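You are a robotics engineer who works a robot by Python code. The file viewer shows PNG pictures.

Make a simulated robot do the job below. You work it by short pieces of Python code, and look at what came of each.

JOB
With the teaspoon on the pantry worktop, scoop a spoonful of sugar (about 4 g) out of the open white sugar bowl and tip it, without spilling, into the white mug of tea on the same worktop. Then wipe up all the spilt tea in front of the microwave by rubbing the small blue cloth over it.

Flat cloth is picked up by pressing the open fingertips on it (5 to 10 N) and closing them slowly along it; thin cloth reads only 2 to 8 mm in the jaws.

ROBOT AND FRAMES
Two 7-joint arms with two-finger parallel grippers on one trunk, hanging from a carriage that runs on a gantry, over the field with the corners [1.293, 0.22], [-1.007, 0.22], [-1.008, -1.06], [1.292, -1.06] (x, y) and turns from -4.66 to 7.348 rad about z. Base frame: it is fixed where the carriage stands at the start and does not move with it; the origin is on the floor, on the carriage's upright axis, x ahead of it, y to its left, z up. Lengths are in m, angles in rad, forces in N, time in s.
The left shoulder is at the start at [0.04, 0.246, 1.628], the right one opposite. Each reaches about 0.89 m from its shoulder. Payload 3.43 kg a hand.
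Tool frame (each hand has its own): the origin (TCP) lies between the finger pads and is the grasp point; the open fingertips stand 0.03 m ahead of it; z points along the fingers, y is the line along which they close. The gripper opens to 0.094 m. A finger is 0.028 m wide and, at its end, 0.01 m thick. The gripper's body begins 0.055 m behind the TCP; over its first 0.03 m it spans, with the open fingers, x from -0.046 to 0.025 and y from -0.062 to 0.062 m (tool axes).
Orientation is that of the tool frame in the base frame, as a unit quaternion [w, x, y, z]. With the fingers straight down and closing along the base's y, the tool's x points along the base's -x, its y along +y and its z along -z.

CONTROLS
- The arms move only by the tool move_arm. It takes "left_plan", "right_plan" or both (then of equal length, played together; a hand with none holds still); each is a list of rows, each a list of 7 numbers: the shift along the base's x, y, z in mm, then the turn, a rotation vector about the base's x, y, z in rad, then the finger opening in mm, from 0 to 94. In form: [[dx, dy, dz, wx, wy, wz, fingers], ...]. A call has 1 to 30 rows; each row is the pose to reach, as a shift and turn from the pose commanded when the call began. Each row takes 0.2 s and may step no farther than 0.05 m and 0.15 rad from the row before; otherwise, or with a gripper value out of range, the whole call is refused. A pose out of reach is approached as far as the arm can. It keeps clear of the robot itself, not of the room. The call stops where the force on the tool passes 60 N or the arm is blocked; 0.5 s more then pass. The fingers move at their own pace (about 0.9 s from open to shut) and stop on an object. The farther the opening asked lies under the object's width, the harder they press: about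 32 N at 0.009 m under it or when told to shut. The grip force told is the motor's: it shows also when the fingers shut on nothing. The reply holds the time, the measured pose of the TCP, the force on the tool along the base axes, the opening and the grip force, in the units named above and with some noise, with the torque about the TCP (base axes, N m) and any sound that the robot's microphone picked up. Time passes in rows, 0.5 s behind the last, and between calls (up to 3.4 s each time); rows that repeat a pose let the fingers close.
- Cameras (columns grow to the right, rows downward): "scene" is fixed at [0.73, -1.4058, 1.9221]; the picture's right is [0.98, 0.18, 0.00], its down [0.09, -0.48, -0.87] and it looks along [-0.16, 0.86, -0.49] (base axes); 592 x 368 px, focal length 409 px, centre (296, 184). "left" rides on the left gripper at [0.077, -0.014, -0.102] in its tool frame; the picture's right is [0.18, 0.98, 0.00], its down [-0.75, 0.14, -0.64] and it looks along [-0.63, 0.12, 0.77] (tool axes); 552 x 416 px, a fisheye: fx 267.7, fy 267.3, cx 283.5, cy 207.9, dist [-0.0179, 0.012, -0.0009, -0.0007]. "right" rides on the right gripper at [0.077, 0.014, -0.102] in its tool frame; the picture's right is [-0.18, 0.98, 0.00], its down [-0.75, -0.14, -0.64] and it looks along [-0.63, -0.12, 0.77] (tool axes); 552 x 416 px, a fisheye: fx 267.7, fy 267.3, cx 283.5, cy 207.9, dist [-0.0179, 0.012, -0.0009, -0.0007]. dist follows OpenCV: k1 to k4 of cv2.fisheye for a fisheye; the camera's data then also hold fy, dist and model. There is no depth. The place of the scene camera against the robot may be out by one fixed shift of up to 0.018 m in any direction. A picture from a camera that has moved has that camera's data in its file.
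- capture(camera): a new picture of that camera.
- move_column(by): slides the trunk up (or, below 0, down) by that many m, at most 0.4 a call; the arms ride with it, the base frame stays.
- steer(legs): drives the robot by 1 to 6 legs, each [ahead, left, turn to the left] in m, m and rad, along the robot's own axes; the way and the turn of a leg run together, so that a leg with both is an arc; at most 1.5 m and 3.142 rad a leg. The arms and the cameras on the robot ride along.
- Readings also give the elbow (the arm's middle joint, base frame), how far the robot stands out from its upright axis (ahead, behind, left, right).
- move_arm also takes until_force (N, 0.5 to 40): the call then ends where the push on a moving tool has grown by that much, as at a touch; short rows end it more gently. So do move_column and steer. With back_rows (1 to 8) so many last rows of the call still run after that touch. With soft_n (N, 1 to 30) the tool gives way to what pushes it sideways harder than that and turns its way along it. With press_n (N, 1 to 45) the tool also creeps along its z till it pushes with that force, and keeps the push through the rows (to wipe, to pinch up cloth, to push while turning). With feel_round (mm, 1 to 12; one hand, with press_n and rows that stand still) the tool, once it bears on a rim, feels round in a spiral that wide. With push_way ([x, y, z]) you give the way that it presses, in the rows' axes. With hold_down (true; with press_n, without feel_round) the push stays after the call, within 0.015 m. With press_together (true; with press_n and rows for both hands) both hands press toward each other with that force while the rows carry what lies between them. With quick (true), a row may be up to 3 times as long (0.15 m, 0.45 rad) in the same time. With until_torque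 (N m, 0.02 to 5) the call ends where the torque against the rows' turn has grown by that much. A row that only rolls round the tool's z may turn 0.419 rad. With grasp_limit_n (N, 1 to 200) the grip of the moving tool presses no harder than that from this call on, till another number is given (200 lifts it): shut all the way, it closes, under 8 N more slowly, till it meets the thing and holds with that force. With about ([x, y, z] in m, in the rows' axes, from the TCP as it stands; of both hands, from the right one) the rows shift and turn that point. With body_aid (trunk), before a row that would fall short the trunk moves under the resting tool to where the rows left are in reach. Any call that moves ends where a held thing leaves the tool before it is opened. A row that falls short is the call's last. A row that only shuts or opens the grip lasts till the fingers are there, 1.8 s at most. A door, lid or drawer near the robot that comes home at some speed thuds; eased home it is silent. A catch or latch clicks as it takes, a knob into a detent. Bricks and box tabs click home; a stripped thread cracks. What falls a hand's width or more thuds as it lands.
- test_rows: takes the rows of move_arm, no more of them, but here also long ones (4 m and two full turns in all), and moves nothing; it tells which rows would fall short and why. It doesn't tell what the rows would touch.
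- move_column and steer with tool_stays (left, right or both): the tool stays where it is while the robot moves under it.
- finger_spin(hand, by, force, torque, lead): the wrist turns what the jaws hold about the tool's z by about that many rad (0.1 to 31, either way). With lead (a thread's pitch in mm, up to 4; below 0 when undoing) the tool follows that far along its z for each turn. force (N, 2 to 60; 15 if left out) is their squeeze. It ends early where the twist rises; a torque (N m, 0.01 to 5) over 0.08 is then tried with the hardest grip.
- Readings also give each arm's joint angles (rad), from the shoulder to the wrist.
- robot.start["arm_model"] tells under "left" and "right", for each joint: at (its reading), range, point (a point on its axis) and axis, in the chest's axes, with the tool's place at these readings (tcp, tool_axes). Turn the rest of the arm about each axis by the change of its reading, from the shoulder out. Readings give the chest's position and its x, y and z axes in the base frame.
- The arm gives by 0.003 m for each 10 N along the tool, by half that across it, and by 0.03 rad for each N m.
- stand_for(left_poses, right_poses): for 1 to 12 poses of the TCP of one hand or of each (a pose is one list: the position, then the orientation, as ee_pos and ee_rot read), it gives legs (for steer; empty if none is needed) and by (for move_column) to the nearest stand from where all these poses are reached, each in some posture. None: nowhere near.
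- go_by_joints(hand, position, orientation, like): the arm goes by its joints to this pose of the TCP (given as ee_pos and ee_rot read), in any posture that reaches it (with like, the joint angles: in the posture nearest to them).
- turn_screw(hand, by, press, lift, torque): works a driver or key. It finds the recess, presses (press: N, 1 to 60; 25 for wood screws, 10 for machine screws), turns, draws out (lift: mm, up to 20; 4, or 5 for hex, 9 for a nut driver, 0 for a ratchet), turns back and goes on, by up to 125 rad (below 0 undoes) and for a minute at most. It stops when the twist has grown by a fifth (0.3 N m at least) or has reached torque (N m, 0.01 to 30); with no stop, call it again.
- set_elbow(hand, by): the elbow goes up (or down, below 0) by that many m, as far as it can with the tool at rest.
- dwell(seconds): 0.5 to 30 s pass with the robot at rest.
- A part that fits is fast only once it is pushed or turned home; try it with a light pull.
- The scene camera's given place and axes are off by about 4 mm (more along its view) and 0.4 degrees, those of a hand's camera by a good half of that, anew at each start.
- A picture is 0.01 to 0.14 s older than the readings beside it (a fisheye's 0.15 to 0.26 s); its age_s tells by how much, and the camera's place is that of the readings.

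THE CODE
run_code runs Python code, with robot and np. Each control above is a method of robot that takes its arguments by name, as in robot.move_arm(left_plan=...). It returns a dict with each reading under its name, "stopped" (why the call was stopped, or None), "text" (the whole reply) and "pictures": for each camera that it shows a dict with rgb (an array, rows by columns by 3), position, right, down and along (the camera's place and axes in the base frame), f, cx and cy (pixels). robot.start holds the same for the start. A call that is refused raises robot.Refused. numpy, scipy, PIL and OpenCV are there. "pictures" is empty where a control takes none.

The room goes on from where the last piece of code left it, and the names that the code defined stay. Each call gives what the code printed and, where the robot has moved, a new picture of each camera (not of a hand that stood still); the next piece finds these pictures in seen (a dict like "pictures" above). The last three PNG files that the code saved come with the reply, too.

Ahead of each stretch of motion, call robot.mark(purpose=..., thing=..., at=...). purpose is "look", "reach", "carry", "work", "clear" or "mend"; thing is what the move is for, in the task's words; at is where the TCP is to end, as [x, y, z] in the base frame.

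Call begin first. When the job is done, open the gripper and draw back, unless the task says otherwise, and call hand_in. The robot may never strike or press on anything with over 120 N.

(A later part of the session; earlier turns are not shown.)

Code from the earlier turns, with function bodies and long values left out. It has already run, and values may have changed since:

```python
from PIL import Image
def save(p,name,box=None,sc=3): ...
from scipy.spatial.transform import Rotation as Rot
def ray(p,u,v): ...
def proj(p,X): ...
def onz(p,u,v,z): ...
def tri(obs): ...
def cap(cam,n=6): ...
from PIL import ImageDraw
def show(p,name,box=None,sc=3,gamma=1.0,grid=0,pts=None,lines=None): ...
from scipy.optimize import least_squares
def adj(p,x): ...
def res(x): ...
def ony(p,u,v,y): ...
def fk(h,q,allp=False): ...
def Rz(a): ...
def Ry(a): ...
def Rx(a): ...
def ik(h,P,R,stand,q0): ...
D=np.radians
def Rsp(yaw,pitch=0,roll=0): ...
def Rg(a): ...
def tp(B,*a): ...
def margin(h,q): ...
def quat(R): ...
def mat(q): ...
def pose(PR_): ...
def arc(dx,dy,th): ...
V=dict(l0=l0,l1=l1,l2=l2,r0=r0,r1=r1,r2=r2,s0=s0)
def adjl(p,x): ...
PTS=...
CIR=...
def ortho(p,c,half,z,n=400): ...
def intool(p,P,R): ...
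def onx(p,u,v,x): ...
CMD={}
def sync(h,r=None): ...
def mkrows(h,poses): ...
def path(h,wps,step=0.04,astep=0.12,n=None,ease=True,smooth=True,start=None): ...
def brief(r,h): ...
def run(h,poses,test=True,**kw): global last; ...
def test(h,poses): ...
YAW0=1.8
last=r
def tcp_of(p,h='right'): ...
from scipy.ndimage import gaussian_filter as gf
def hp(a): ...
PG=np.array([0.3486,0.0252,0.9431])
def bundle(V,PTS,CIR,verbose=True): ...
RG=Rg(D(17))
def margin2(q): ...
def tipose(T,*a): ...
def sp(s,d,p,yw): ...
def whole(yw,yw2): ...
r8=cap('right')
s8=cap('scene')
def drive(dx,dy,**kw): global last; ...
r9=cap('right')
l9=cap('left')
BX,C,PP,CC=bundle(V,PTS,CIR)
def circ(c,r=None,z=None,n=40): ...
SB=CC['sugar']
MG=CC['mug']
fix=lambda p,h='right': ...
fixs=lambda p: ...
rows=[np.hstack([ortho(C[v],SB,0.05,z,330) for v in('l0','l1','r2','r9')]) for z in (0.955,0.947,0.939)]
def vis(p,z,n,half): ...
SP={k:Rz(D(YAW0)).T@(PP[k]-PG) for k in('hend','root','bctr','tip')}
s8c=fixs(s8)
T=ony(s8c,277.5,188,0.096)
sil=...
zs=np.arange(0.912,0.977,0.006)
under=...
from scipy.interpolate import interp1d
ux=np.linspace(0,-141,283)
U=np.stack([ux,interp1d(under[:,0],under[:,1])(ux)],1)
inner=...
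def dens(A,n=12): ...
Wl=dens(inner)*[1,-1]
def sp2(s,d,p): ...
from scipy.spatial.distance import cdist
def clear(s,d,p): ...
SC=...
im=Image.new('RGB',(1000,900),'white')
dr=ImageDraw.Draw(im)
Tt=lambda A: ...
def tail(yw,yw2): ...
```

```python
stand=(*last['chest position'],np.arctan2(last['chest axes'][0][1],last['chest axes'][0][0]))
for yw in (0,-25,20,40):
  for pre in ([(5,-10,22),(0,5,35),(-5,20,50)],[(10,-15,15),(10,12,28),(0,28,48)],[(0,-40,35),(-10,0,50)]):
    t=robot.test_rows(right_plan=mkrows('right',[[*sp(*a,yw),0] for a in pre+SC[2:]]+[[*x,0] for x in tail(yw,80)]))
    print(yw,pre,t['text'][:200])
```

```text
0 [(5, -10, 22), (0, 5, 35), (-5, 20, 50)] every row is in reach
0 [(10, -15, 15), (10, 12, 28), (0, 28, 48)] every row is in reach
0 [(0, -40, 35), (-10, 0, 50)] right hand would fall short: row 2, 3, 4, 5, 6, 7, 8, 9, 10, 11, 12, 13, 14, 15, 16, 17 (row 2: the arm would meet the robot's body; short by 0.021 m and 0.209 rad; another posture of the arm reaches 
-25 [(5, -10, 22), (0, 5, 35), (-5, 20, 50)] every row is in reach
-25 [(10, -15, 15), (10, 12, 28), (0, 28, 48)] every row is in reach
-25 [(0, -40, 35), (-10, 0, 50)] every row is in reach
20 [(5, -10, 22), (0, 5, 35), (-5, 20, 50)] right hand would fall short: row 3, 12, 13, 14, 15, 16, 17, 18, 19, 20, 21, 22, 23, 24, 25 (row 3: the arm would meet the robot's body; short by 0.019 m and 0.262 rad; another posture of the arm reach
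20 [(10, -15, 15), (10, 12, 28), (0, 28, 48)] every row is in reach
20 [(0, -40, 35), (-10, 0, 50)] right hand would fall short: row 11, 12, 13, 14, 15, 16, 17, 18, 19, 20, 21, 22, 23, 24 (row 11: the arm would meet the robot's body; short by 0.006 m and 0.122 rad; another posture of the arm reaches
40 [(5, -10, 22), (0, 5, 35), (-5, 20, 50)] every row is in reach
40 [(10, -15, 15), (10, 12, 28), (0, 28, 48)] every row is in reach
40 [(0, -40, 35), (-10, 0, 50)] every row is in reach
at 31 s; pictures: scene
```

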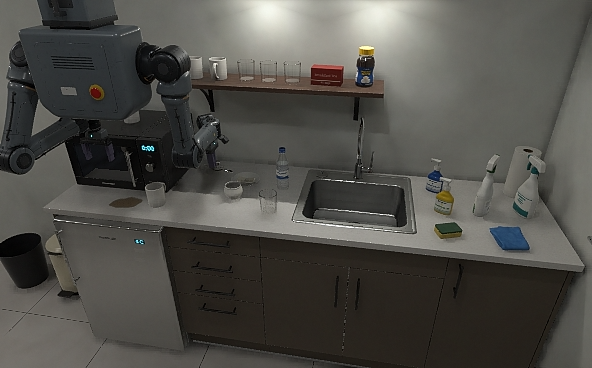

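```python
def track(h,poses,q,stand,sub=6,pr=True):
    Cc=np.array(stand[:3]);Rc=Rz(stand[3]);q=np.array(q,float);out=[]
    p0,R0_=fk(h,q)
    for P_,R_ in poses:
        Pl=Rc.T@(P_-Cc);Rl=Rc.T@R_;rv=Rot.from_matrix(Rl@R0_.T).as_rotvec()
        for k in range(1,sub+1):
            Pt=p0+(Pl-p0)*k/sub;Rt=Rot.from_rotvec(rv*k/sub).as_matrix()@R0_
            for it in range(3):
                p,R=fk(h,q);e=np.r_[Pt-p,0.2*Rot.from_matrix(Rt@R.T).as_rotvec()]
                J=np.zeros((6,7))
                for i in range(7):
                    d=np.zeros(7);d[i]=1e-5;p2,R2=fk(h,q+d);J[:,i]=np.r_[p2-p,0.2*Rot.from_matrix(R2@R.T).as_rotvec()]/1e-5
                q=q+J.T@np.linalg.solve(J@J.T+1e-5*np.eye(6),e)
        p0,R0_=Pl,Rl;out.append(q.copy())
        if pr: print(q.round(2),'sv',np.linalg.svd(J)[1][-1].round(3),'elbow',(Cc+Rc@fk(h,q,True)[2][3]).round(3))
    return out
q0=np.array(last['right_joint angles'])
print('self motion');q=q0.copy();P_,R_=fk('right',q0);QS={}
for j3 in (-0.2,-0.4,-0.6,-0.8,-1.0):
    f=lambda x:np.r_[(fk('right',x)[0]-P_)*1000,Rot.from_matrix(fk('right',x)[1]@R_.T).as_rotvec()*200,(x[2]-j3)*50]
    q=least_squares(f,q).x;QS[j3]=q;print(q.round(2),(np.array(stand[:3])+Rz(stand[3])@fk('right',q,True)[2][3]).round(3))
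for yw in (0,-25):
  for qq in (q0,QS[-0.8]):
    print('yaw',yw);track('right',[sp(*a,yw) for a in [(5,-10,22),(0,5,35),(-5,20,50),SC[2],SC[4],SC[7],SC[10],SC[13],SC[16],SC[18]]]+tail(yw,80)[:4],qq,stand,sub=4)
```

```text
self motion
[-0.    0.04 -0.2   1.65  0.02 -1.65 -1.38] [ 0.106 -0.145  1.289]
[ 0.06  0.08 -0.4   1.6   0.77 -1.67 -1.93] [ 0.116 -0.125  1.292]
[ 0.23  0.11 -0.6   1.42  1.56 -1.76 -2.54] [ 0.118 -0.073  1.304]
[ 0.34  0.19 -0.8   1.32  1.85 -1.93 -2.68] [ 0.138 -0.04   1.318]
[ 0.44  0.26 -1.    1.28  1.97 -2.1  -2.66] [ 0.159 -0.017  1.333]
yaw 0
[ 0.03 -0.04  0.08  1.48 -0.67 -1.5  -0.96] sv 0.077 elbow [ 0.089 -0.133  1.291]
[ 0.11 -0.24  0.51  1.44 -0.86 -1.55 -1.17] sv 0.071 elbow [ 0.033 -0.114  1.301]
[ 0.34 -0.36  1.05  1.3  -0.99 -1.71 -1.44] sv 0.076 elbow [ 0.005 -0.054  1.325]
[ 0.53 -0.27  1.45  1.07 -0.96 -1.88 -1.67] sv 0.088 elbow [ 0.038 -0.003  1.342]
[ 0.48 -0.2   1.36  0.97 -0.94 -1.77 -1.66] sv 0.082 elbow [ 0.059 -0.013  1.332]
[ 0.31 -0.23  0.98  1.15 -0.9  -1.59 -1.51] sv 0.086 elbow [ 0.044 -0.058  1.314]
[ 0.13 -0.17  0.55  1.3  -0.74 -1.46 -1.34] sv 0.081 elbow [ 0.057 -0.107  1.298]
[ 0.03  0.04  0.01  1.39 -0.45 -1.4  -1.12] sv 0.084 elbow [ 0.112 -0.133  1.291]
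[ 0.16  0.21 -0.52  1.31 -0.18 -1.48 -0.89] sv 0.095 elbow [ 0.155 -0.095  1.302]
[ 0.21  0.24 -0.65  1.31 -0.14 -1.57 -0.83] sv 0.1 elbow [ 0.16  -0.08   1.307]
[ 0.23  0.31 -1.17  1.64 -0.26 -1.62 -0.85] sv 0.078 elbow [ 0.174 -0.087  1.308]
[ 0.41  0.13 -1.64  1.57 -0.4  -1.51 -0.92] sv 0.076 elbow [ 0.11  -0.043  1.315]
[ 0.84  0.24 -2.51  1.66  0.72 -0.62 -0.7 ] sv 0.081 elbow [0.159 0.058 1.388]
[-0.   -0.27 -1.2  -0.02  1.51  1.41  0.06] sv 0.048 elbow [-0.017 -0.167  1.309]
yaw 0
[ 0.48  0.1  -0.78  0.82  2.36 -2.25 -3.31] sv 0.041 elbow [0.107 0.001 1.338]
[ 0.43  0.16 -0.65  0.86  2.26 -2.45 -3.37] sv 0.049 elbow [ 0.134 -0.011  1.332]
[ 0.44  0.19 -0.49  0.69  2.16 -2.73 -3.56] sv 0.039 elbow [ 0.145 -0.006  1.337]
[ 0.56  0.03  0.37  0.46  1.85 -2.26 -3.92] sv 0.033 elbow [0.117 0.031 1.358]
[ 0.59 -0.11  0.95  0.72  1.36 -1.67 -3.62] sv 0.051 elbow [0.085 0.029 1.357]
[ 0.57 -0.27  0.97  0.97  1.34 -1.39 -3.57] sv 0.069 elbow [0.032 0.017 1.356]
[ 0.53 -0.42  0.95  1.15  1.25 -1.13 -3.47] sv 0.077 elbow [-0.019 -0.     1.362]
[ 0.47 -0.58  0.87  1.25  1.13 -0.78 -3.28] sv 0.09 elbow [-0.069 -0.027  1.374]
[ 0.42 -0.65  0.77  1.14  1.08 -0.39 -3.07] sv 0.082 elbow [-0.091 -0.042  1.38 ]
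[ 0.42 -0.68  0.72  1.12  1.12 -0.27 -3.04] sv 0.077 elbow [-0.098 -0.045  1.384]
[-0.31 -1.08  0.29  1.59  0.74 -0.14 -3.61] sv 0.082 elbow [-0.194 -0.204  1.46 ]
[-0.9  -1.08 -0.11  1.57  0.4  -0.07 -4.06] sv 0.093 elbow [-0.199 -0.284  1.508]
[-0.55 -0.88  0.59  1.64 -0.89 -0.88 -3.07] sv 0.059 elbow [-0.149 -0.278  1.421]
[-0.31 -0.68  0.9   0.94 -1.7  -0.63 -2.49] sv 0.075 elbow [-0.092 -0.246  1.356]
yaw -25
[ 0.1  -0.03  0.05  1.41 -0.46 -1.46 -0.71] sv 0.085 elbow [ 0.092 -0.111  1.294]
[ 0.08 -0.19  0.4   1.45 -0.65 -1.4  -0.87] sv 0.072 elbow [ 0.047 -0.12   1.297]
[ 0.24 -0.36  0.95  1.39 -0.97 -1.43 -1.04] sv 0.06 elbow [ 0.004 -0.081  1.316]
[ 0.52 -0.31  1.6   1.15 -1.3  -1.62 -1.18] sv 0.054 elbow [ 0.024 -0.012  1.34 ]
[ 0.44 -0.27  1.46  1.09 -1.2  -1.5  -1.22] sv 0.066 elbow [ 0.038 -0.032  1.326]
[ 0.22 -0.29  0.96  1.28 -0.88 -1.35 -1.17] sv 0.071 elbow [ 0.026 -0.086  1.309]
[ 0.07 -0.19  0.51  1.37 -0.56 -1.32 -1.06] sv 0.076 elbow [ 0.051 -0.124  1.296]
[ 0.08  0.01  0.01  1.33 -0.25 -1.39 -0.88] sv 0.09 elbow [ 0.104 -0.117  1.293]
[ 0.27  0.1  -0.4   1.11 -0.06 -1.52 -0.71] sv 0.106 elbow [ 0.121 -0.058  1.309]
[ 0.32  0.11 -0.5   1.07 -0.03 -1.61 -0.67] sv 0.1 elbow [ 0.119 -0.041  1.316]
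[ 0.22  0.21 -1.09  1.54 -0.24 -1.68 -0.75] sv 0.091 elbow [ 0.143 -0.087  1.303]
[ 0.41  0.12 -1.64  1.56 -0.46 -1.51 -0.87] sv 0.075 elbow [ 0.108 -0.041  1.316]
[ 0.87  0.2  -2.57  1.66  0.74 -0.65 -0.66] sv 0.08 elbow [0.148 0.066 1.393]
[ 0.02 -0.31 -1.01 -0.08  1.56  1.59  0.1 ] sv 0.044 elbow [-0.029 -0.154  1.314]
yaw -25
[ 0.68  0.05 -1.22  0.36  2.43 -2.76 -2.76] sv 0.01 elbow [0.085 0.047 1.371]
[ 0.6   0.22 -1.12  0.61  2.49 -2.88 -2.81] sv 0.036 elbow [0.143 0.028 1.359]
[ 0.53  0.29 -1.    0.56  2.54 -3.19 -2.99] sv 0.033 elbow [0.167 0.01  1.351]
[ 0.53  0.16 -0.27  0.2   2.27 -3.18 -3.7 ] sv 0.006 elbow [0.141 0.022 1.354]
[ 0.46  0.09  0.14  0.43  2.21 -2.74 -3.83] sv 0.057 elbow [0.132 0.003 1.34 ]
[ 0.58  0.1  -0.4   0.12  2.45 -3.03 -3.64] sv 0.031 elbow [0.119 0.036 1.362]
[ 0.72 -0.01 -0.76 -0.2   2.58 -3.12 -3.46] sv 0.014 elbow [0.071 0.065 1.389]
[ 0.71 -0.22 -1.42 -0.38  2.53 -3.14 -2.95] sv 0.094 elbow [-0.008  0.036  1.385]
[ 0.12 -0.49 -5.19  1.65  4.74 -2.61 -0.18] sv 0.019 elbow [-0.035 -0.126  1.32 ]
[-0.87  2.1  -4.31 -8.17 -2.05 -7.71 -1.7 ] sv 0.097 elbow [ 0.376 -0.028  1.763]
[  1.41  -0.48  -9.02 -11.1    5.42  -6.34 -17.28] sv 0.097 elbow [-0.073  0.108  1.553]
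[  1.33  -0.9   -9.14 -11.05   5.46  -6.56 -17.7 ] sv 0.094 elbow [-0.174  0.01   1.55 ]
[  1.11  -0.91  -9.84 -10.87   6.61  -7.56 -17.76] sv 0.047 elbow [-0.162  0.002  1.505]
[  0.36  -0.58 -10.57 -11.73   6.82  -8.25 -17.46] sv 0.073 elbow [-0.064 -0.084  1.345]
at 31 s; pictures: none, as the robot has not moved
```

```python
def ikj(P_,R_,q,i,val):
    Cc=np.array(stand[:3]);Rc=Rz(stand[3]);Pl=Rc.T@(P_-Cc);Rl=Rc.T@R_
    def f(x):
        p,R=fk('right',x);return np.r_[(p-Pl)*1000,Rot.from_matrix(R@Rl.T).as_rotvec()*200,(x[i]-val)*5]
    return least_squares(f,q).x
QE={}
for yw in (-25,-40):
    Pe,Re=sp(-6,-22,42,yw)
    qe=ikj(Pe,Re,np.array([0,0.3,-0.1,1.6,-1,-0.8,0]),6,-0.05);QE[yw]=qe;print('yaw',yw,qe.round(2))
    for f_ in (0.25,0.5,0.75,1):
        p,R=fk('right',q0+(qe-q0)*f_);p=np.array(stand[:3])+Rz(stand[3])@p;R=Rz(stand[3])@R
        print('   tip',p+R@RG.T@SP['tip'])
    track('right',[sp(*a,yw) for a in [SC[0],SC[1],SC[2],SC[4],SC[7],SC[10],SC[13],SC[16],SC[18]]]+tail(yw,80)[:3],qe,stand,sub=4)
```

```text
yaw -25 [ 0.14  0.03  0.34  1.41 -1.41 -1.15 -0.05]
   tip [0.1429 0.2205 1.0271]
   tip [0.1436 0.2256 1.0131]
   tip [0.1363 0.2231 1.0025]
   tip [0.1218 0.2127 0.9979]
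[ 0.12  0.04  0.43  1.36 -1.43 -0.97 -0.15] sv 0.077 elbow [ 0.126 -0.107  1.296]
[ 0.11  0.08  0.53  1.22 -1.44 -0.77 -0.3 ] sv 0.095 elbow [ 0.141 -0.11   1.297]
[ 0.12  0.1   0.56  1.1  -1.42 -0.69 -0.41] sv 0.086 elbow [ 0.151 -0.106  1.299]
[ 0.13  0.12  0.54  1.02 -1.35 -0.67 -0.49] sv 0.08 elbow [ 0.156 -0.104  1.3  ]
[ 0.09  0.09  0.42  1.18 -1.19 -0.89 -0.44] sv 0.088 elbow [ 0.141 -0.116  1.296]
[ 0.08  0.08  0.25  1.28 -1.   -1.11 -0.4 ] sv 0.074 elbow [ 0.135 -0.118  1.295]
[ 0.14  0.13 -0.05  1.27 -0.74 -1.32 -0.35] sv 0.082 elbow [ 0.141 -0.096  1.3  ]
[ 0.32  0.14 -0.38  1.06 -0.54 -1.5  -0.27] sv 0.099 elbow [ 0.133 -0.041  1.317]
[ 0.37  0.12 -0.44  1.02 -0.52 -1.6  -0.25] sv 0.094 elbow [ 0.124 -0.027  1.323]
[ 0.21  0.15 -0.95  1.48 -0.78 -1.69 -0.33] sv 0.083 elbow [ 0.125 -0.085  1.301]
[ 0.46  0.05 -1.62  1.5  -0.93 -1.47 -0.42] sv 0.063 elbow [ 0.084 -0.027  1.322]
[ 1.04 -0.1  -2.92  1.64  0.87 -0.84 -0.31] sv 0.068 elbow [0.055 0.098 1.431]
yaw -40 [ 0.08 -0.01  0.34  1.49 -1.15 -1.17 -0.05]
   tip [0.1414 0.2138 1.0278]
   tip [0.1419 0.2164 1.0145]
   tip [0.1355 0.2163 1.0038]
   tip [0.1226 0.214  0.9979]
[ 0.04 -0.01  0.43  1.48 -1.18 -0.96 -0.12] sv 0.07 elbow [ 0.109 -0.134  1.291]
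[ 0.    0.01  0.53  1.39 -1.22 -0.73 -0.24] sv 0.091 elbow [ 0.118 -0.147  1.29 ]
[ 0.    0.02  0.56  1.29 -1.21 -0.63 -0.32] sv 0.096 elbow [ 0.124 -0.147  1.29 ]
[ 0.01  0.04  0.54  1.22 -1.16 -0.61 -0.39] sv 0.093 elbow [ 0.129 -0.145  1.291]
[ 0.    0.03  0.42  1.31 -0.99 -0.87 -0.35] sv 0.083 elbow [ 0.122 -0.145  1.29 ]
[ 0.03  0.05  0.25  1.35 -0.81 -1.1  -0.32] sv 0.073 elbow [ 0.124 -0.134  1.291]
[ 0.15  0.1  -0.02  1.25 -0.59 -1.34 -0.26] sv 0.087 elbow [ 0.132 -0.093  1.3  ]
[ 0.37  0.1  -0.29  0.95 -0.43 -1.51 -0.2 ] sv 0.088 elbow [ 0.121 -0.024  1.324]
[ 0.44  0.07 -0.34  0.88 -0.41 -1.6  -0.19] sv 0.079 elbow [ 0.112 -0.005  1.334]
[ 0.22  0.1  -0.9   1.42 -0.74 -1.71 -0.3 ] sv 0.091 elbow [ 0.109 -0.083  1.301]
[ 0.46  0.05 -1.62  1.49 -0.94 -1.47 -0.41] sv 0.063 elbow [ 0.084 -0.027  1.323]
[ 1.04 -0.1  -2.92  1.64  0.87 -0.84 -0.31] sv 0.067 elbow [0.054 0.098 1.431]
at 31 s; pictures: none, as the robot has not moved
```

```python
YW=-40
Pe,Re=sp(-6,-22,42,YW)
robot.mark(purpose='carry',thing='teaspoon to the sugar bowl',at=[float(v) for v in Pe])
r=robot.go_by_joints(hand='right',position=[float(v) for v in Pe],orientation=[float(v) for v in quat(Re)],like=[float(v) for v in QE[-40]]);last=r
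print(r['text']);print(Pe,quat(Re))
CMD['right']=[Pe,Re,0]
r10=cap('right');R10=r;s10=cap('scene')
def spoonpts(P,R): return [P+R@RG.T@SP[k] for k in SP]
show(fix(r10),'a.png',(170,0,360,130),6,0.7,10,lines=[circ(SB)],pts=spoonpts(*tcp_of(r10)))
show(fixs(s10),'b.png',(200,145,270,205),14,0.8,10,lines=[circ(SB)],pts=spoonpts(*tcp_of(r10)))
```

```text
time_s: 33.1
left_ee_pos: [-0.3812, -0.0001, 1.1984]
left_ee_rot: [0.0, 0.714, -0.7, 0.0]
left_force: [0.4, 0.8, 0.5]
left_moment: [-0.01, 0.01, -0.01]
left_finger_gap: 0.0939
left_finger_force: 0.0
left_joint angles: [-0.623, 0.126, -0.126, 2.433, 0.124, -1.801, 0.054]
left_elbow: [-0.4234, -0.3547, 1.3375]
right_ee_pos: [0.0741, 0.2562, 1.0915]
right_ee_rot: [-0.076, 0.918, -0.332, -0.204]
right_force: [0.0, 0.0, -0.6]
right_moment: [0.01, 0.01, 0.01]
right_finger_gap: 0.0071
right_finger_force: 32.1
right_joint angles: [0.08, -0.026, 0.361, 1.497, -1.148, -1.178, -0.072]
right_elbow: [0.1014, -0.1187, 1.2928]
trunk travel left (down, up): [-0.781, 0.0]
robot x, y, heading: [-0.1462, -0.2174, 1.591]
stands out: [0.505, 0.202, 0.342, 0.401]
chest position: [-0.1455, -0.2199, 1.628]
chest axes: [[-0.0204, 0.9998, 0.0001], [-0.9998, -0.0204, 0.0], [0.0, -0.0001, 1.0]]
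[0.0747 0.2553 1.0901] [np.float64(-0.07402670778046234), np.float64(0.917418153593348), np.float64(-0.3339129002834377), np.float64(-0.20338670806338607)]
at 33 s; pictures: scene, right, a.png, b.png
```

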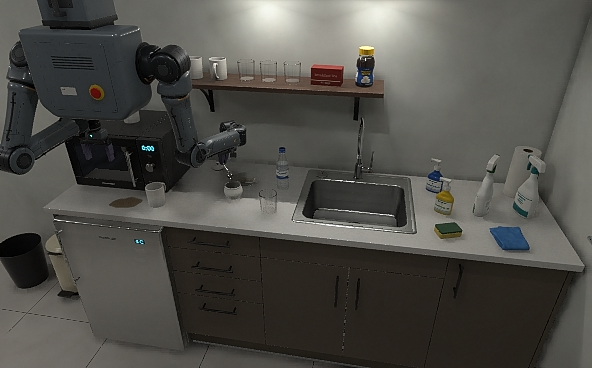

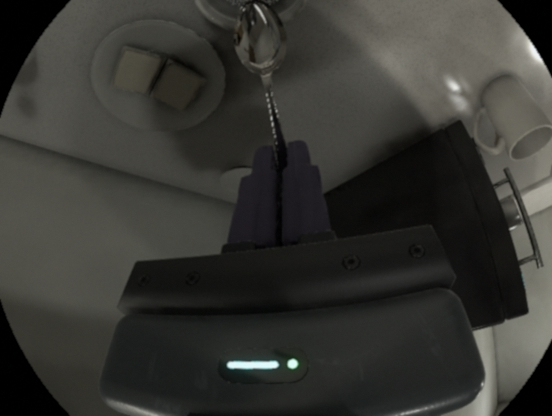

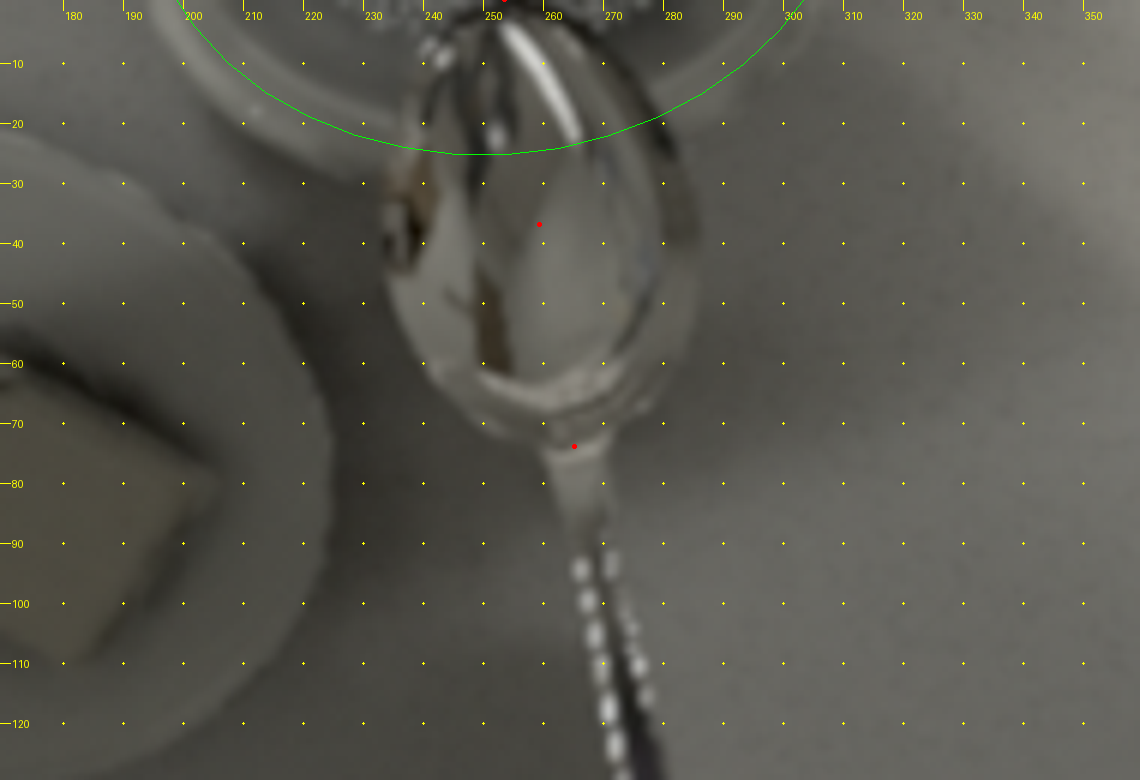

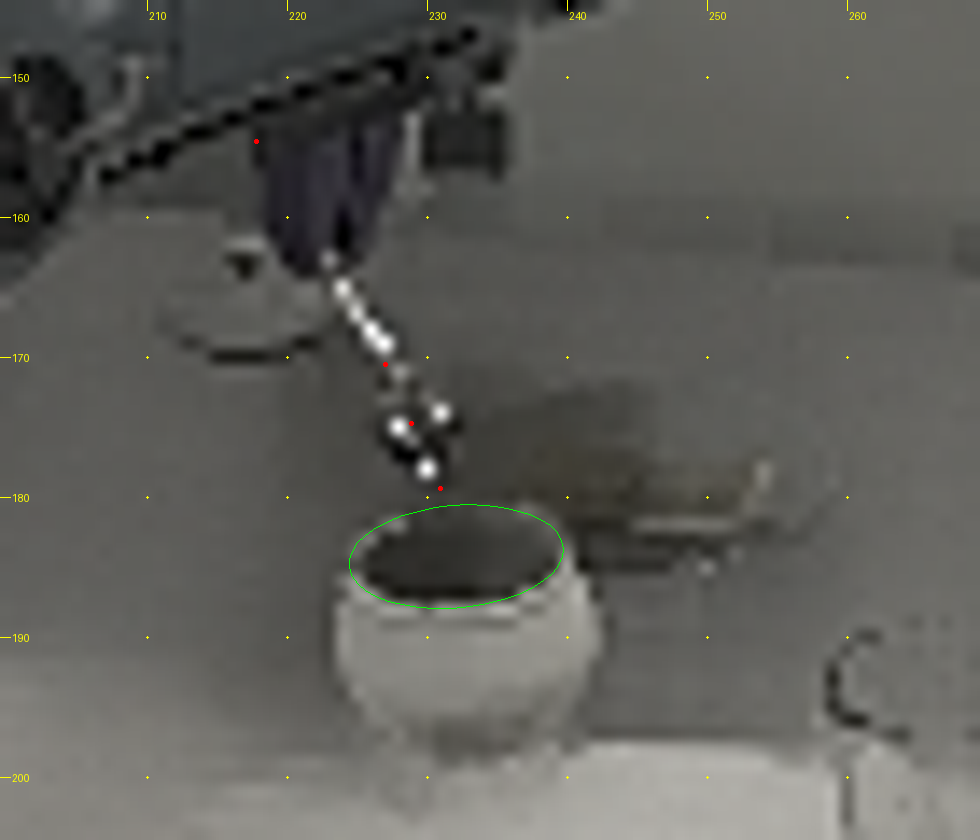

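```python
IN=[(-7,-19,44),(-10,-10,49),(-12,1,55),(-12.5,13,61),(-12.5,24,64.5),(-12,33,66),(-11.5,37,66)]
print([clear(*a) for a in IN])
t=test('right',[[*sp(*a,YW),0] for a in IN+SC[3:]]+[[*x,0] for x in tail(YW,80)])
t=test('right',[[*sp(*a,YW),0] for a in IN+SC[3:]])
if 'every row' in t['text']:
    robot.mark(purpose='work',thing='scoop sugar out of the sugar bowl',at=[float(v) for v in sp(*SC[-1],YW)[0]])
    r=run('right',[[*sp(*a,YW),0] for a in IN])
    r11=cap('right');R11=r;s11=cap('scene')
    show(fix(r11),'a.png',(160,0,350,130),6,0.6,10,lines=[circ(SB),circ(SB,0.0375,0.932)],pts=spoonpts(*tcp_of(r11)))
    show(fixs(s11),'b.png',(200,145,280,215),12,0.8,10,lines=[circ(SB)],pts=spoonpts(*tcp_of(r11)))
    print((tcp_of(r11)[0]-CMD['right'][0])*1000)
```

```text
[(np.float64(27.8), np.float64(45.4)), (np.float64(19.8), np.float64(45.3)), (np.float64(11.7), np.float64(46.2)), (np.float64(6.3), np.float64(48.0)), (np.float64(3.6), np.float64(38.6)), (np.float64(3.9), np.float64(30.0)), (np.float64(4.4), np.float64(26.2))]
every row is in reach
every row is in reach
t 34.9 stop: None | {'ee_pos': [0.103, 0.232, 1.0484], 'ee_rot': [-0.143, 0.855, -0.312, -0.388], 'force': [-0.1, 0.0, -0.3], 'moment': [0.0, 0.01, 0.03], 'finger_gap': 0.0071, 'finger_force': 31.4, 'joint angles': [0.005, 0.019, 0.569, 1.278, -1.204, -0.632, -0.344], 'elbow': [0.1214, -0.147, 1.2919]} chest [-0.1468, -0.2179, 1.6277]
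err mm [-0.4123  0.7919 -0.4774] rad [ 0.0004 -0.0033 -0.0028]
["right joints allow a turn about the tool's z of: [2.094, -3.84]"]
[-0.118   0.8561  0.463 ]
at 35 s; pictures: scene, right, a.png, b.png
```

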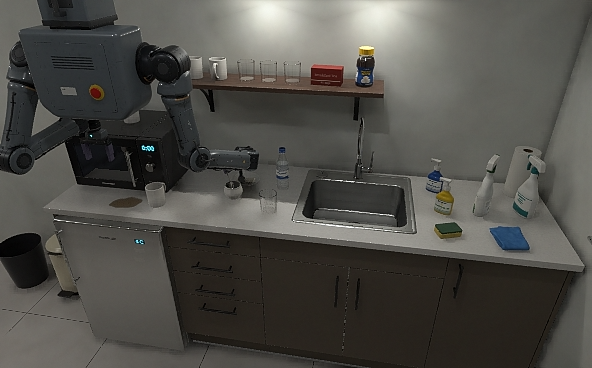

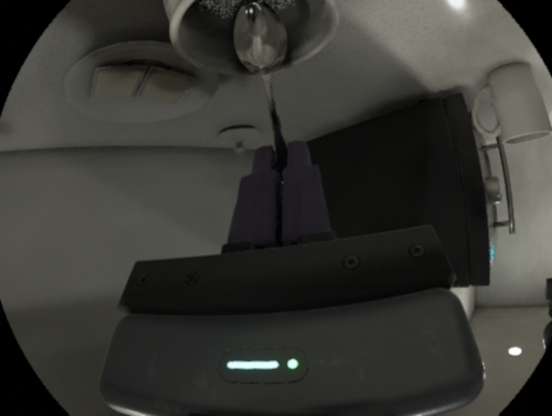

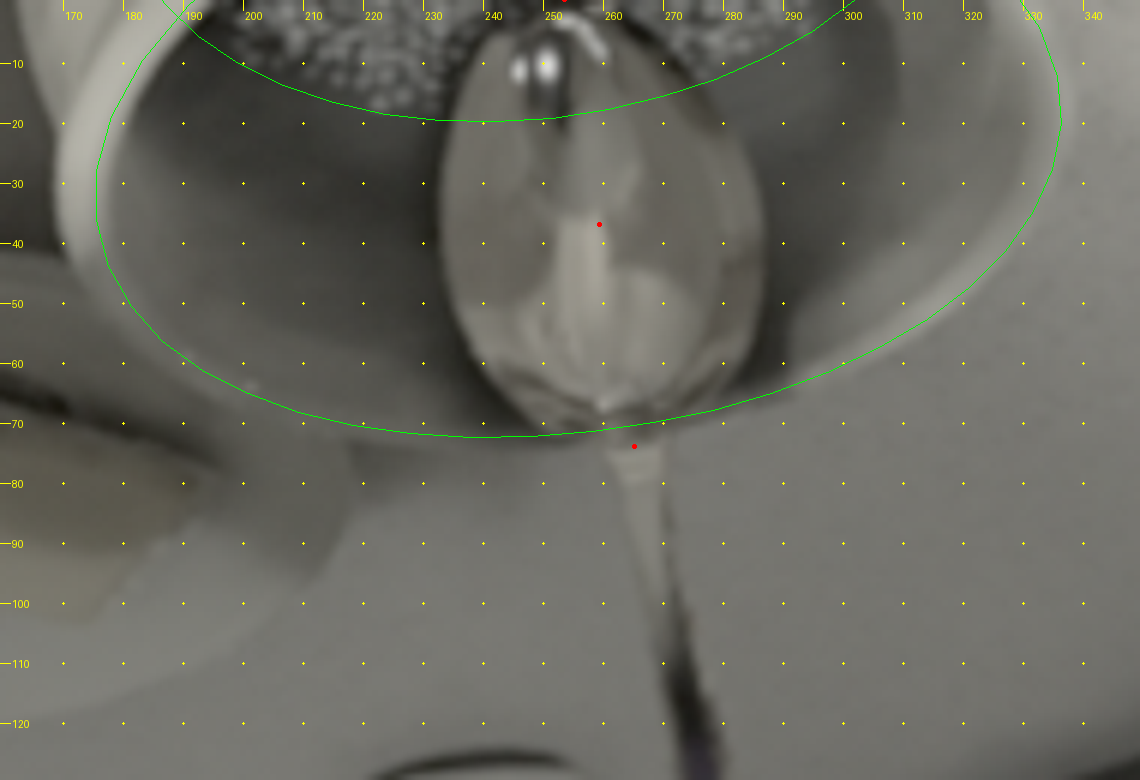

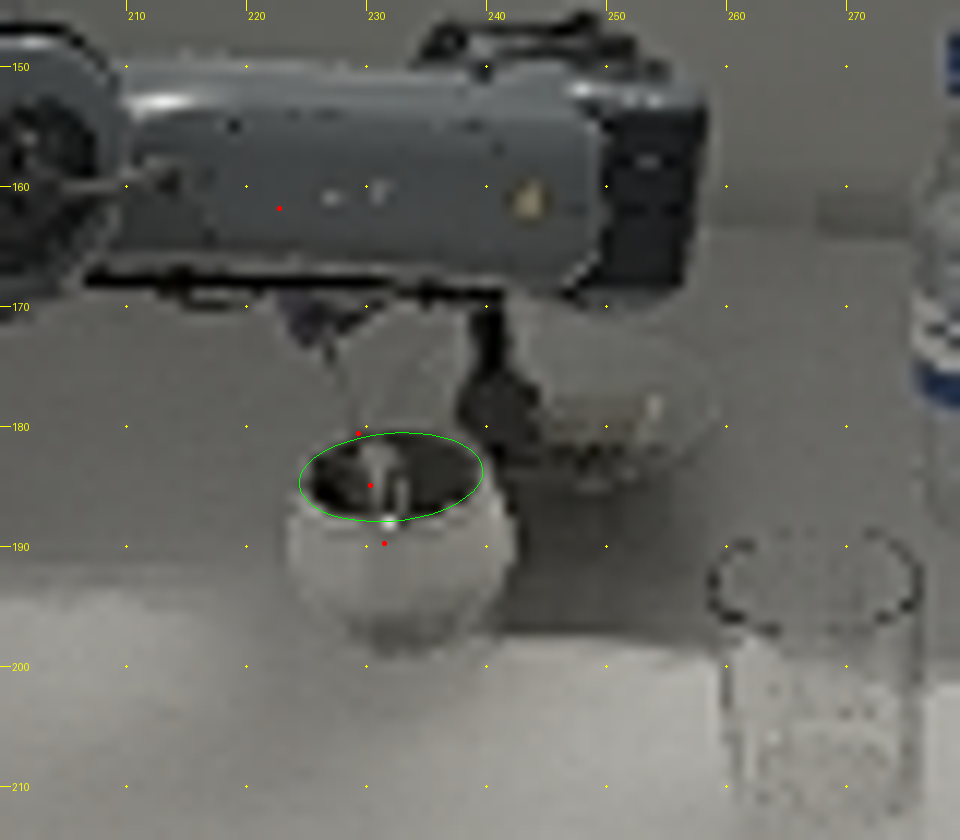

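```python
from scipy.interpolate import PchipInterpolator
def sp(s,d,p,yw,lat=0.0007):
    u=np.array([np.cos(D(yw)),np.sin(D(yw)),0]);v=np.array([-u[1],u[0],0]); return tipose(np.array([SB[0],SB[1],SB[2]-d/1000])+u*s/1000+v*lat,yw,p)
def resamp(K,n):
    K=np.array(K,float);t=np.r_[0,np.cumsum(np.linalg.norm(np.diff(K[:,:2],axis=0),axis=1))]
    return PchipInterpolator(t,K)(np.linspace(0,t[-1],n+1)[1:])
K=resamp([(-11.5,37,66),(-10.5,45,66),(-5.5,54,65),(3,56.5,59.3),(12,56.5,54.2)],9)
print([clear(*a) for a in K])
r=run('right',[[*sp(*a,YW),0] for a in K])
r12=cap('right');R12=r
show(fix(r12),'a.png',(160,0,350,130),6,0.6,10,lines=[circ(SB),circ(SB,0.0375,0.932)],pts=spoonpts(*tcp_of(r12)))
print((tcp_of(r12)[0]-CMD['right'][0])*1000)
```

```text
[(np.float64(5.2), np.float64(22.4)), (np.float64(5.2), np.float64(18.7)), (np.float64(4.8), np.float64(14.7)), (np.float64(4.4), np.float64(10.5)), (np.float64(4.2), np.float64(7.1)), (np.float64(3.3), np.float64(4.4)), (np.float64(2.6), np.float64(4.0)), (np.float64(2.5), np.float64(4.1)), (np.float64(2.4), np.float64(4.1))]
t 37.1 stop: None | {'ee_pos': [0.1047, 0.2307, 1.0224], 'ee_rot': [-0.109, 0.89, -0.324, -0.301], 'force': [0.3, -0.3, -0.4], 'moment': [0.05, -0.02, 0.01], 'finger_gap': 0.0071, 'finger_force': 32.2, 'joint angles': [0.002, 0.03, 0.461, 1.293, -1.045, -0.794, -0.358], 'elbow': [0.1229, -0.1437, 1.29]} chest [-0.1467, -0.218, 1.6277]
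err mm [-0.2672 -0.1172 -0.5173] rad [0.0009 0.0027 0.0002]
["right joints allow a turn about the tool's z of: [1.222, -4.363]"]
[0.6681 0.7688 1.4247]
at 41 s; pictures: scene, right, a.png
```

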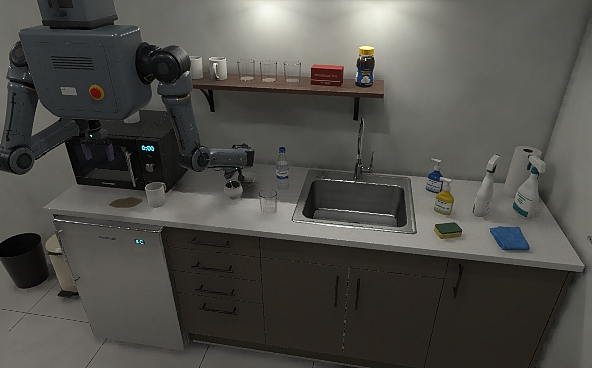

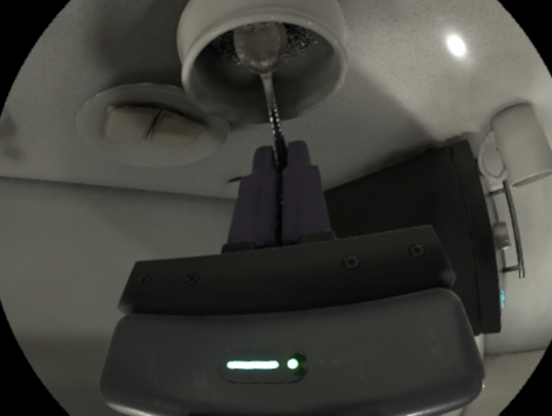

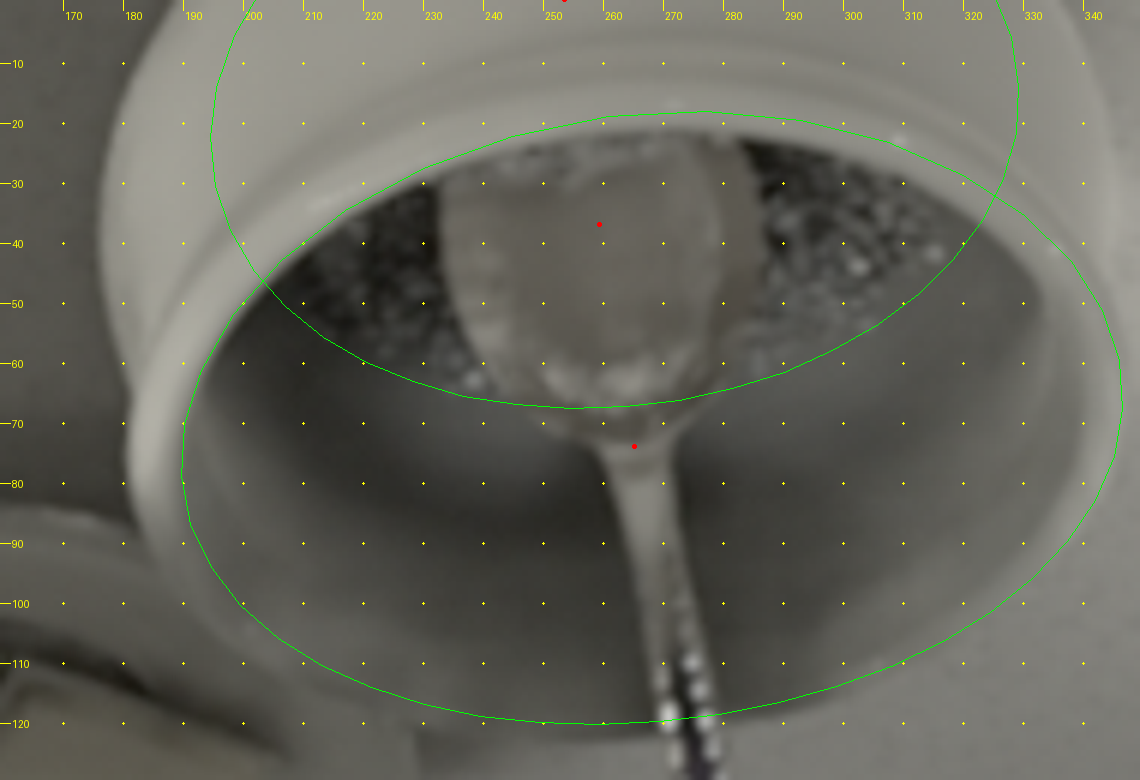

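```python
K=[(16,57,52.2),(20,56.7,50),(24,55.8,47.8),(27.7,53.8,45.2),(31,51,42.2),(34,46.8,38.5),(36.3,41.5,34.3),(37.8,35.5,30),(38.3,28.5,25),(37.2,21,19.7),(34,13,14.3),(30,5,8.5),(26,-3,3.5),(23.5,-10,-1),(23,-15,-4),(23,-18,-5)]
print([tuple(map(float,clear(*a))) for a in K])
r=run('right',[[*sp(*a,YW),0] for a in K])
r13=cap('right');R13=r;s13=cap('scene');l13=cap('left')
show(fix(r13),'a.png',(180,0,340,130),7,0.7,10,lines=[circ(SB)],pts=spoonpts(*tcp_of(r13)))
show(fixs(s13),'b.png',(200,150,270,210),14,0.8,10)
show(l13,'c.png',(0,130,90,220),11,0.7,10)
print((tcp_of(r13)[0]-CMD['right'][0])*1000)
```

```text
[(1.8, 3.5), (1.7, 3.6), (2.0, 3.1), (2.2, 2.5), (2.1, 2.1), (1.9, 1.6), (1.6, 1.8), (1.6, 2.2), (1.3, 2.1), (1.1, 2.3), (2.3, 3.4), (3.9, 4.7), (6.9, 8.7), (9.5, 14.6), (11.3, 18.7), (13.1, 20.8)]
t 49.6 stop: None | {'ee_pos': [0.0592, 0.2674, 1.0121], 'ee_rot': [0.066, 0.922, -0.337, 0.179], 'force': [0.1, 0.2, -0.2], 'moment': [0.04, 0.07, -0.03], 'finger_gap': 0.0071, 'finger_force': 32.3, 'joint angles': [0.466, 0.065, -0.361, 0.813, -0.41, -1.557, -0.176], 'elbow': [0.1076, 0.0051, 1.3372]} chest [-0.1467, -0.218, 1.6277]
err mm [-1.9008 -0.2254  1.5045] rad [-0.0008  0.0007 -0.0029]
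["right joints allow a turn about the tool's z of: [4.712, -3.491]"]
[-0.8244 -1.0407  1.5977]
at 50 s; pictures: scene, right, a.png, b.png, c.png
```

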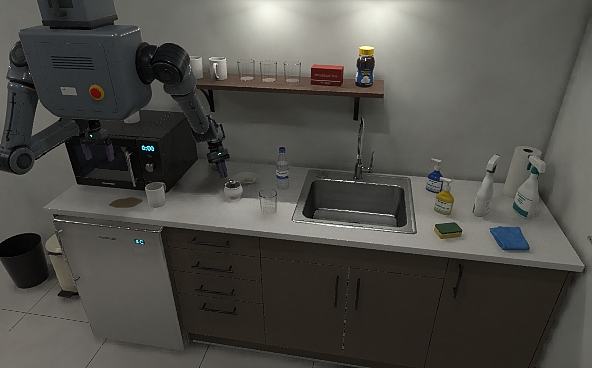

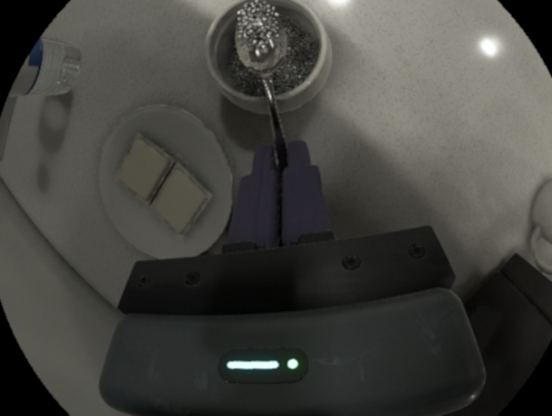

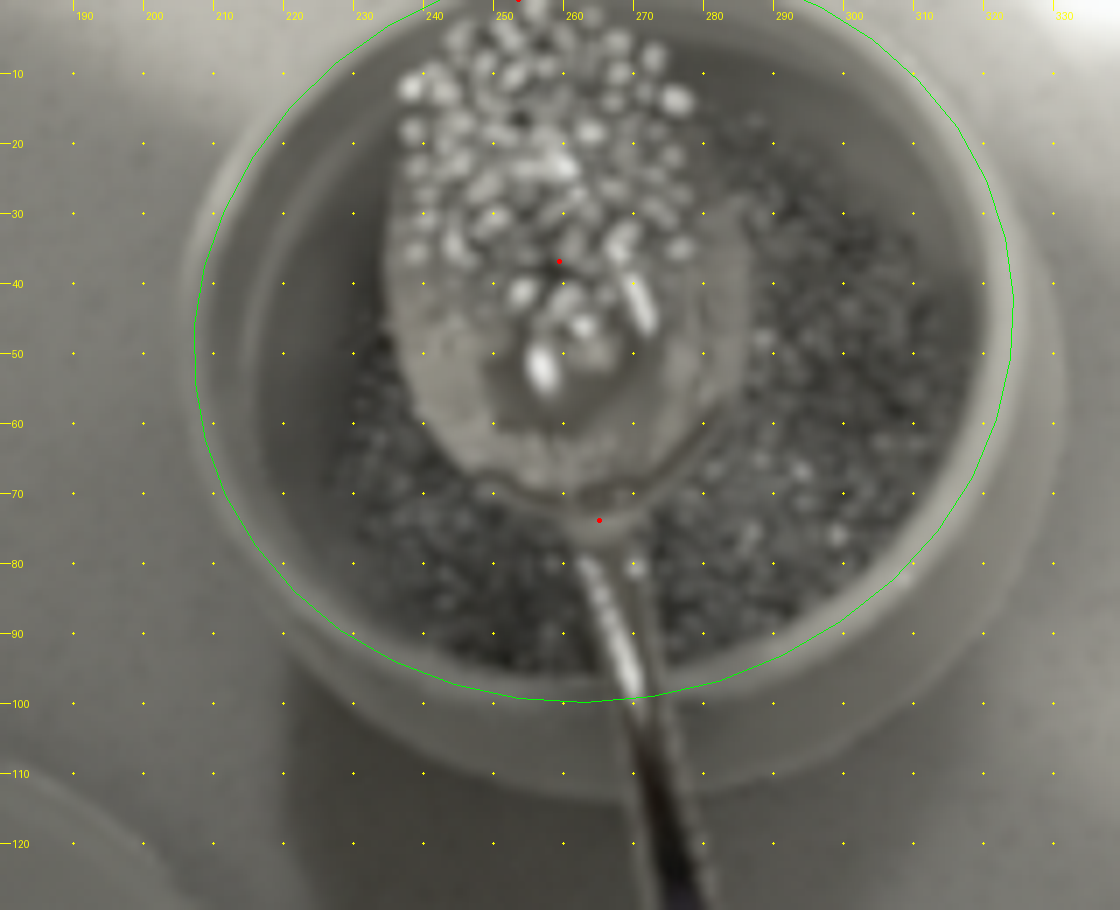

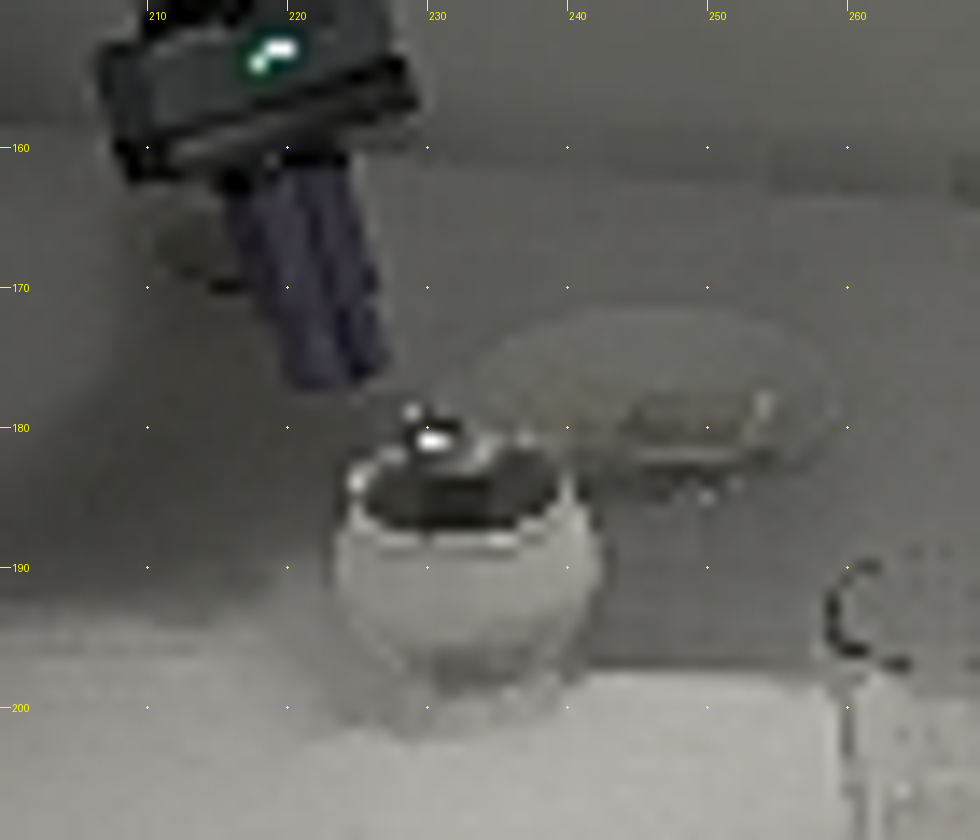

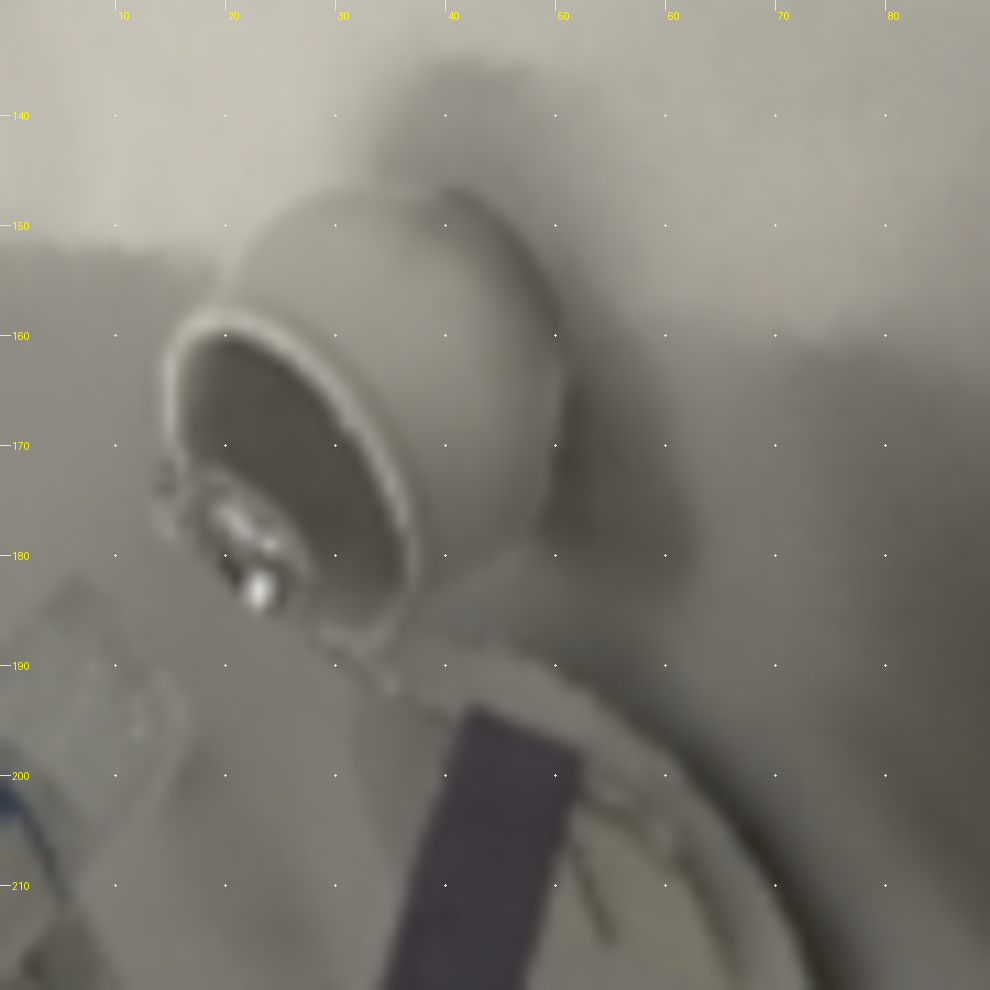

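```python
import time,shutil,os,importlib.util
print(os.cpu_count())
print({k:shutil.which(k) for k in('gcc','cc','clang')},{k:bool(importlib.util.find_spec(k)) for k in('numba','matplotlib')})
r13=cap('right',12)
show(r13,'a.png',(220,0,300,80),13,0.9,10)
show(r13,'b.png',(195,0,335,120),8,0.45)
```

```text
2
{'gcc': None, 'cc': None, 'clang': None} {'numba': False, 'matplotlib': False}
at 50 s; pictures: a.png, b.png
```

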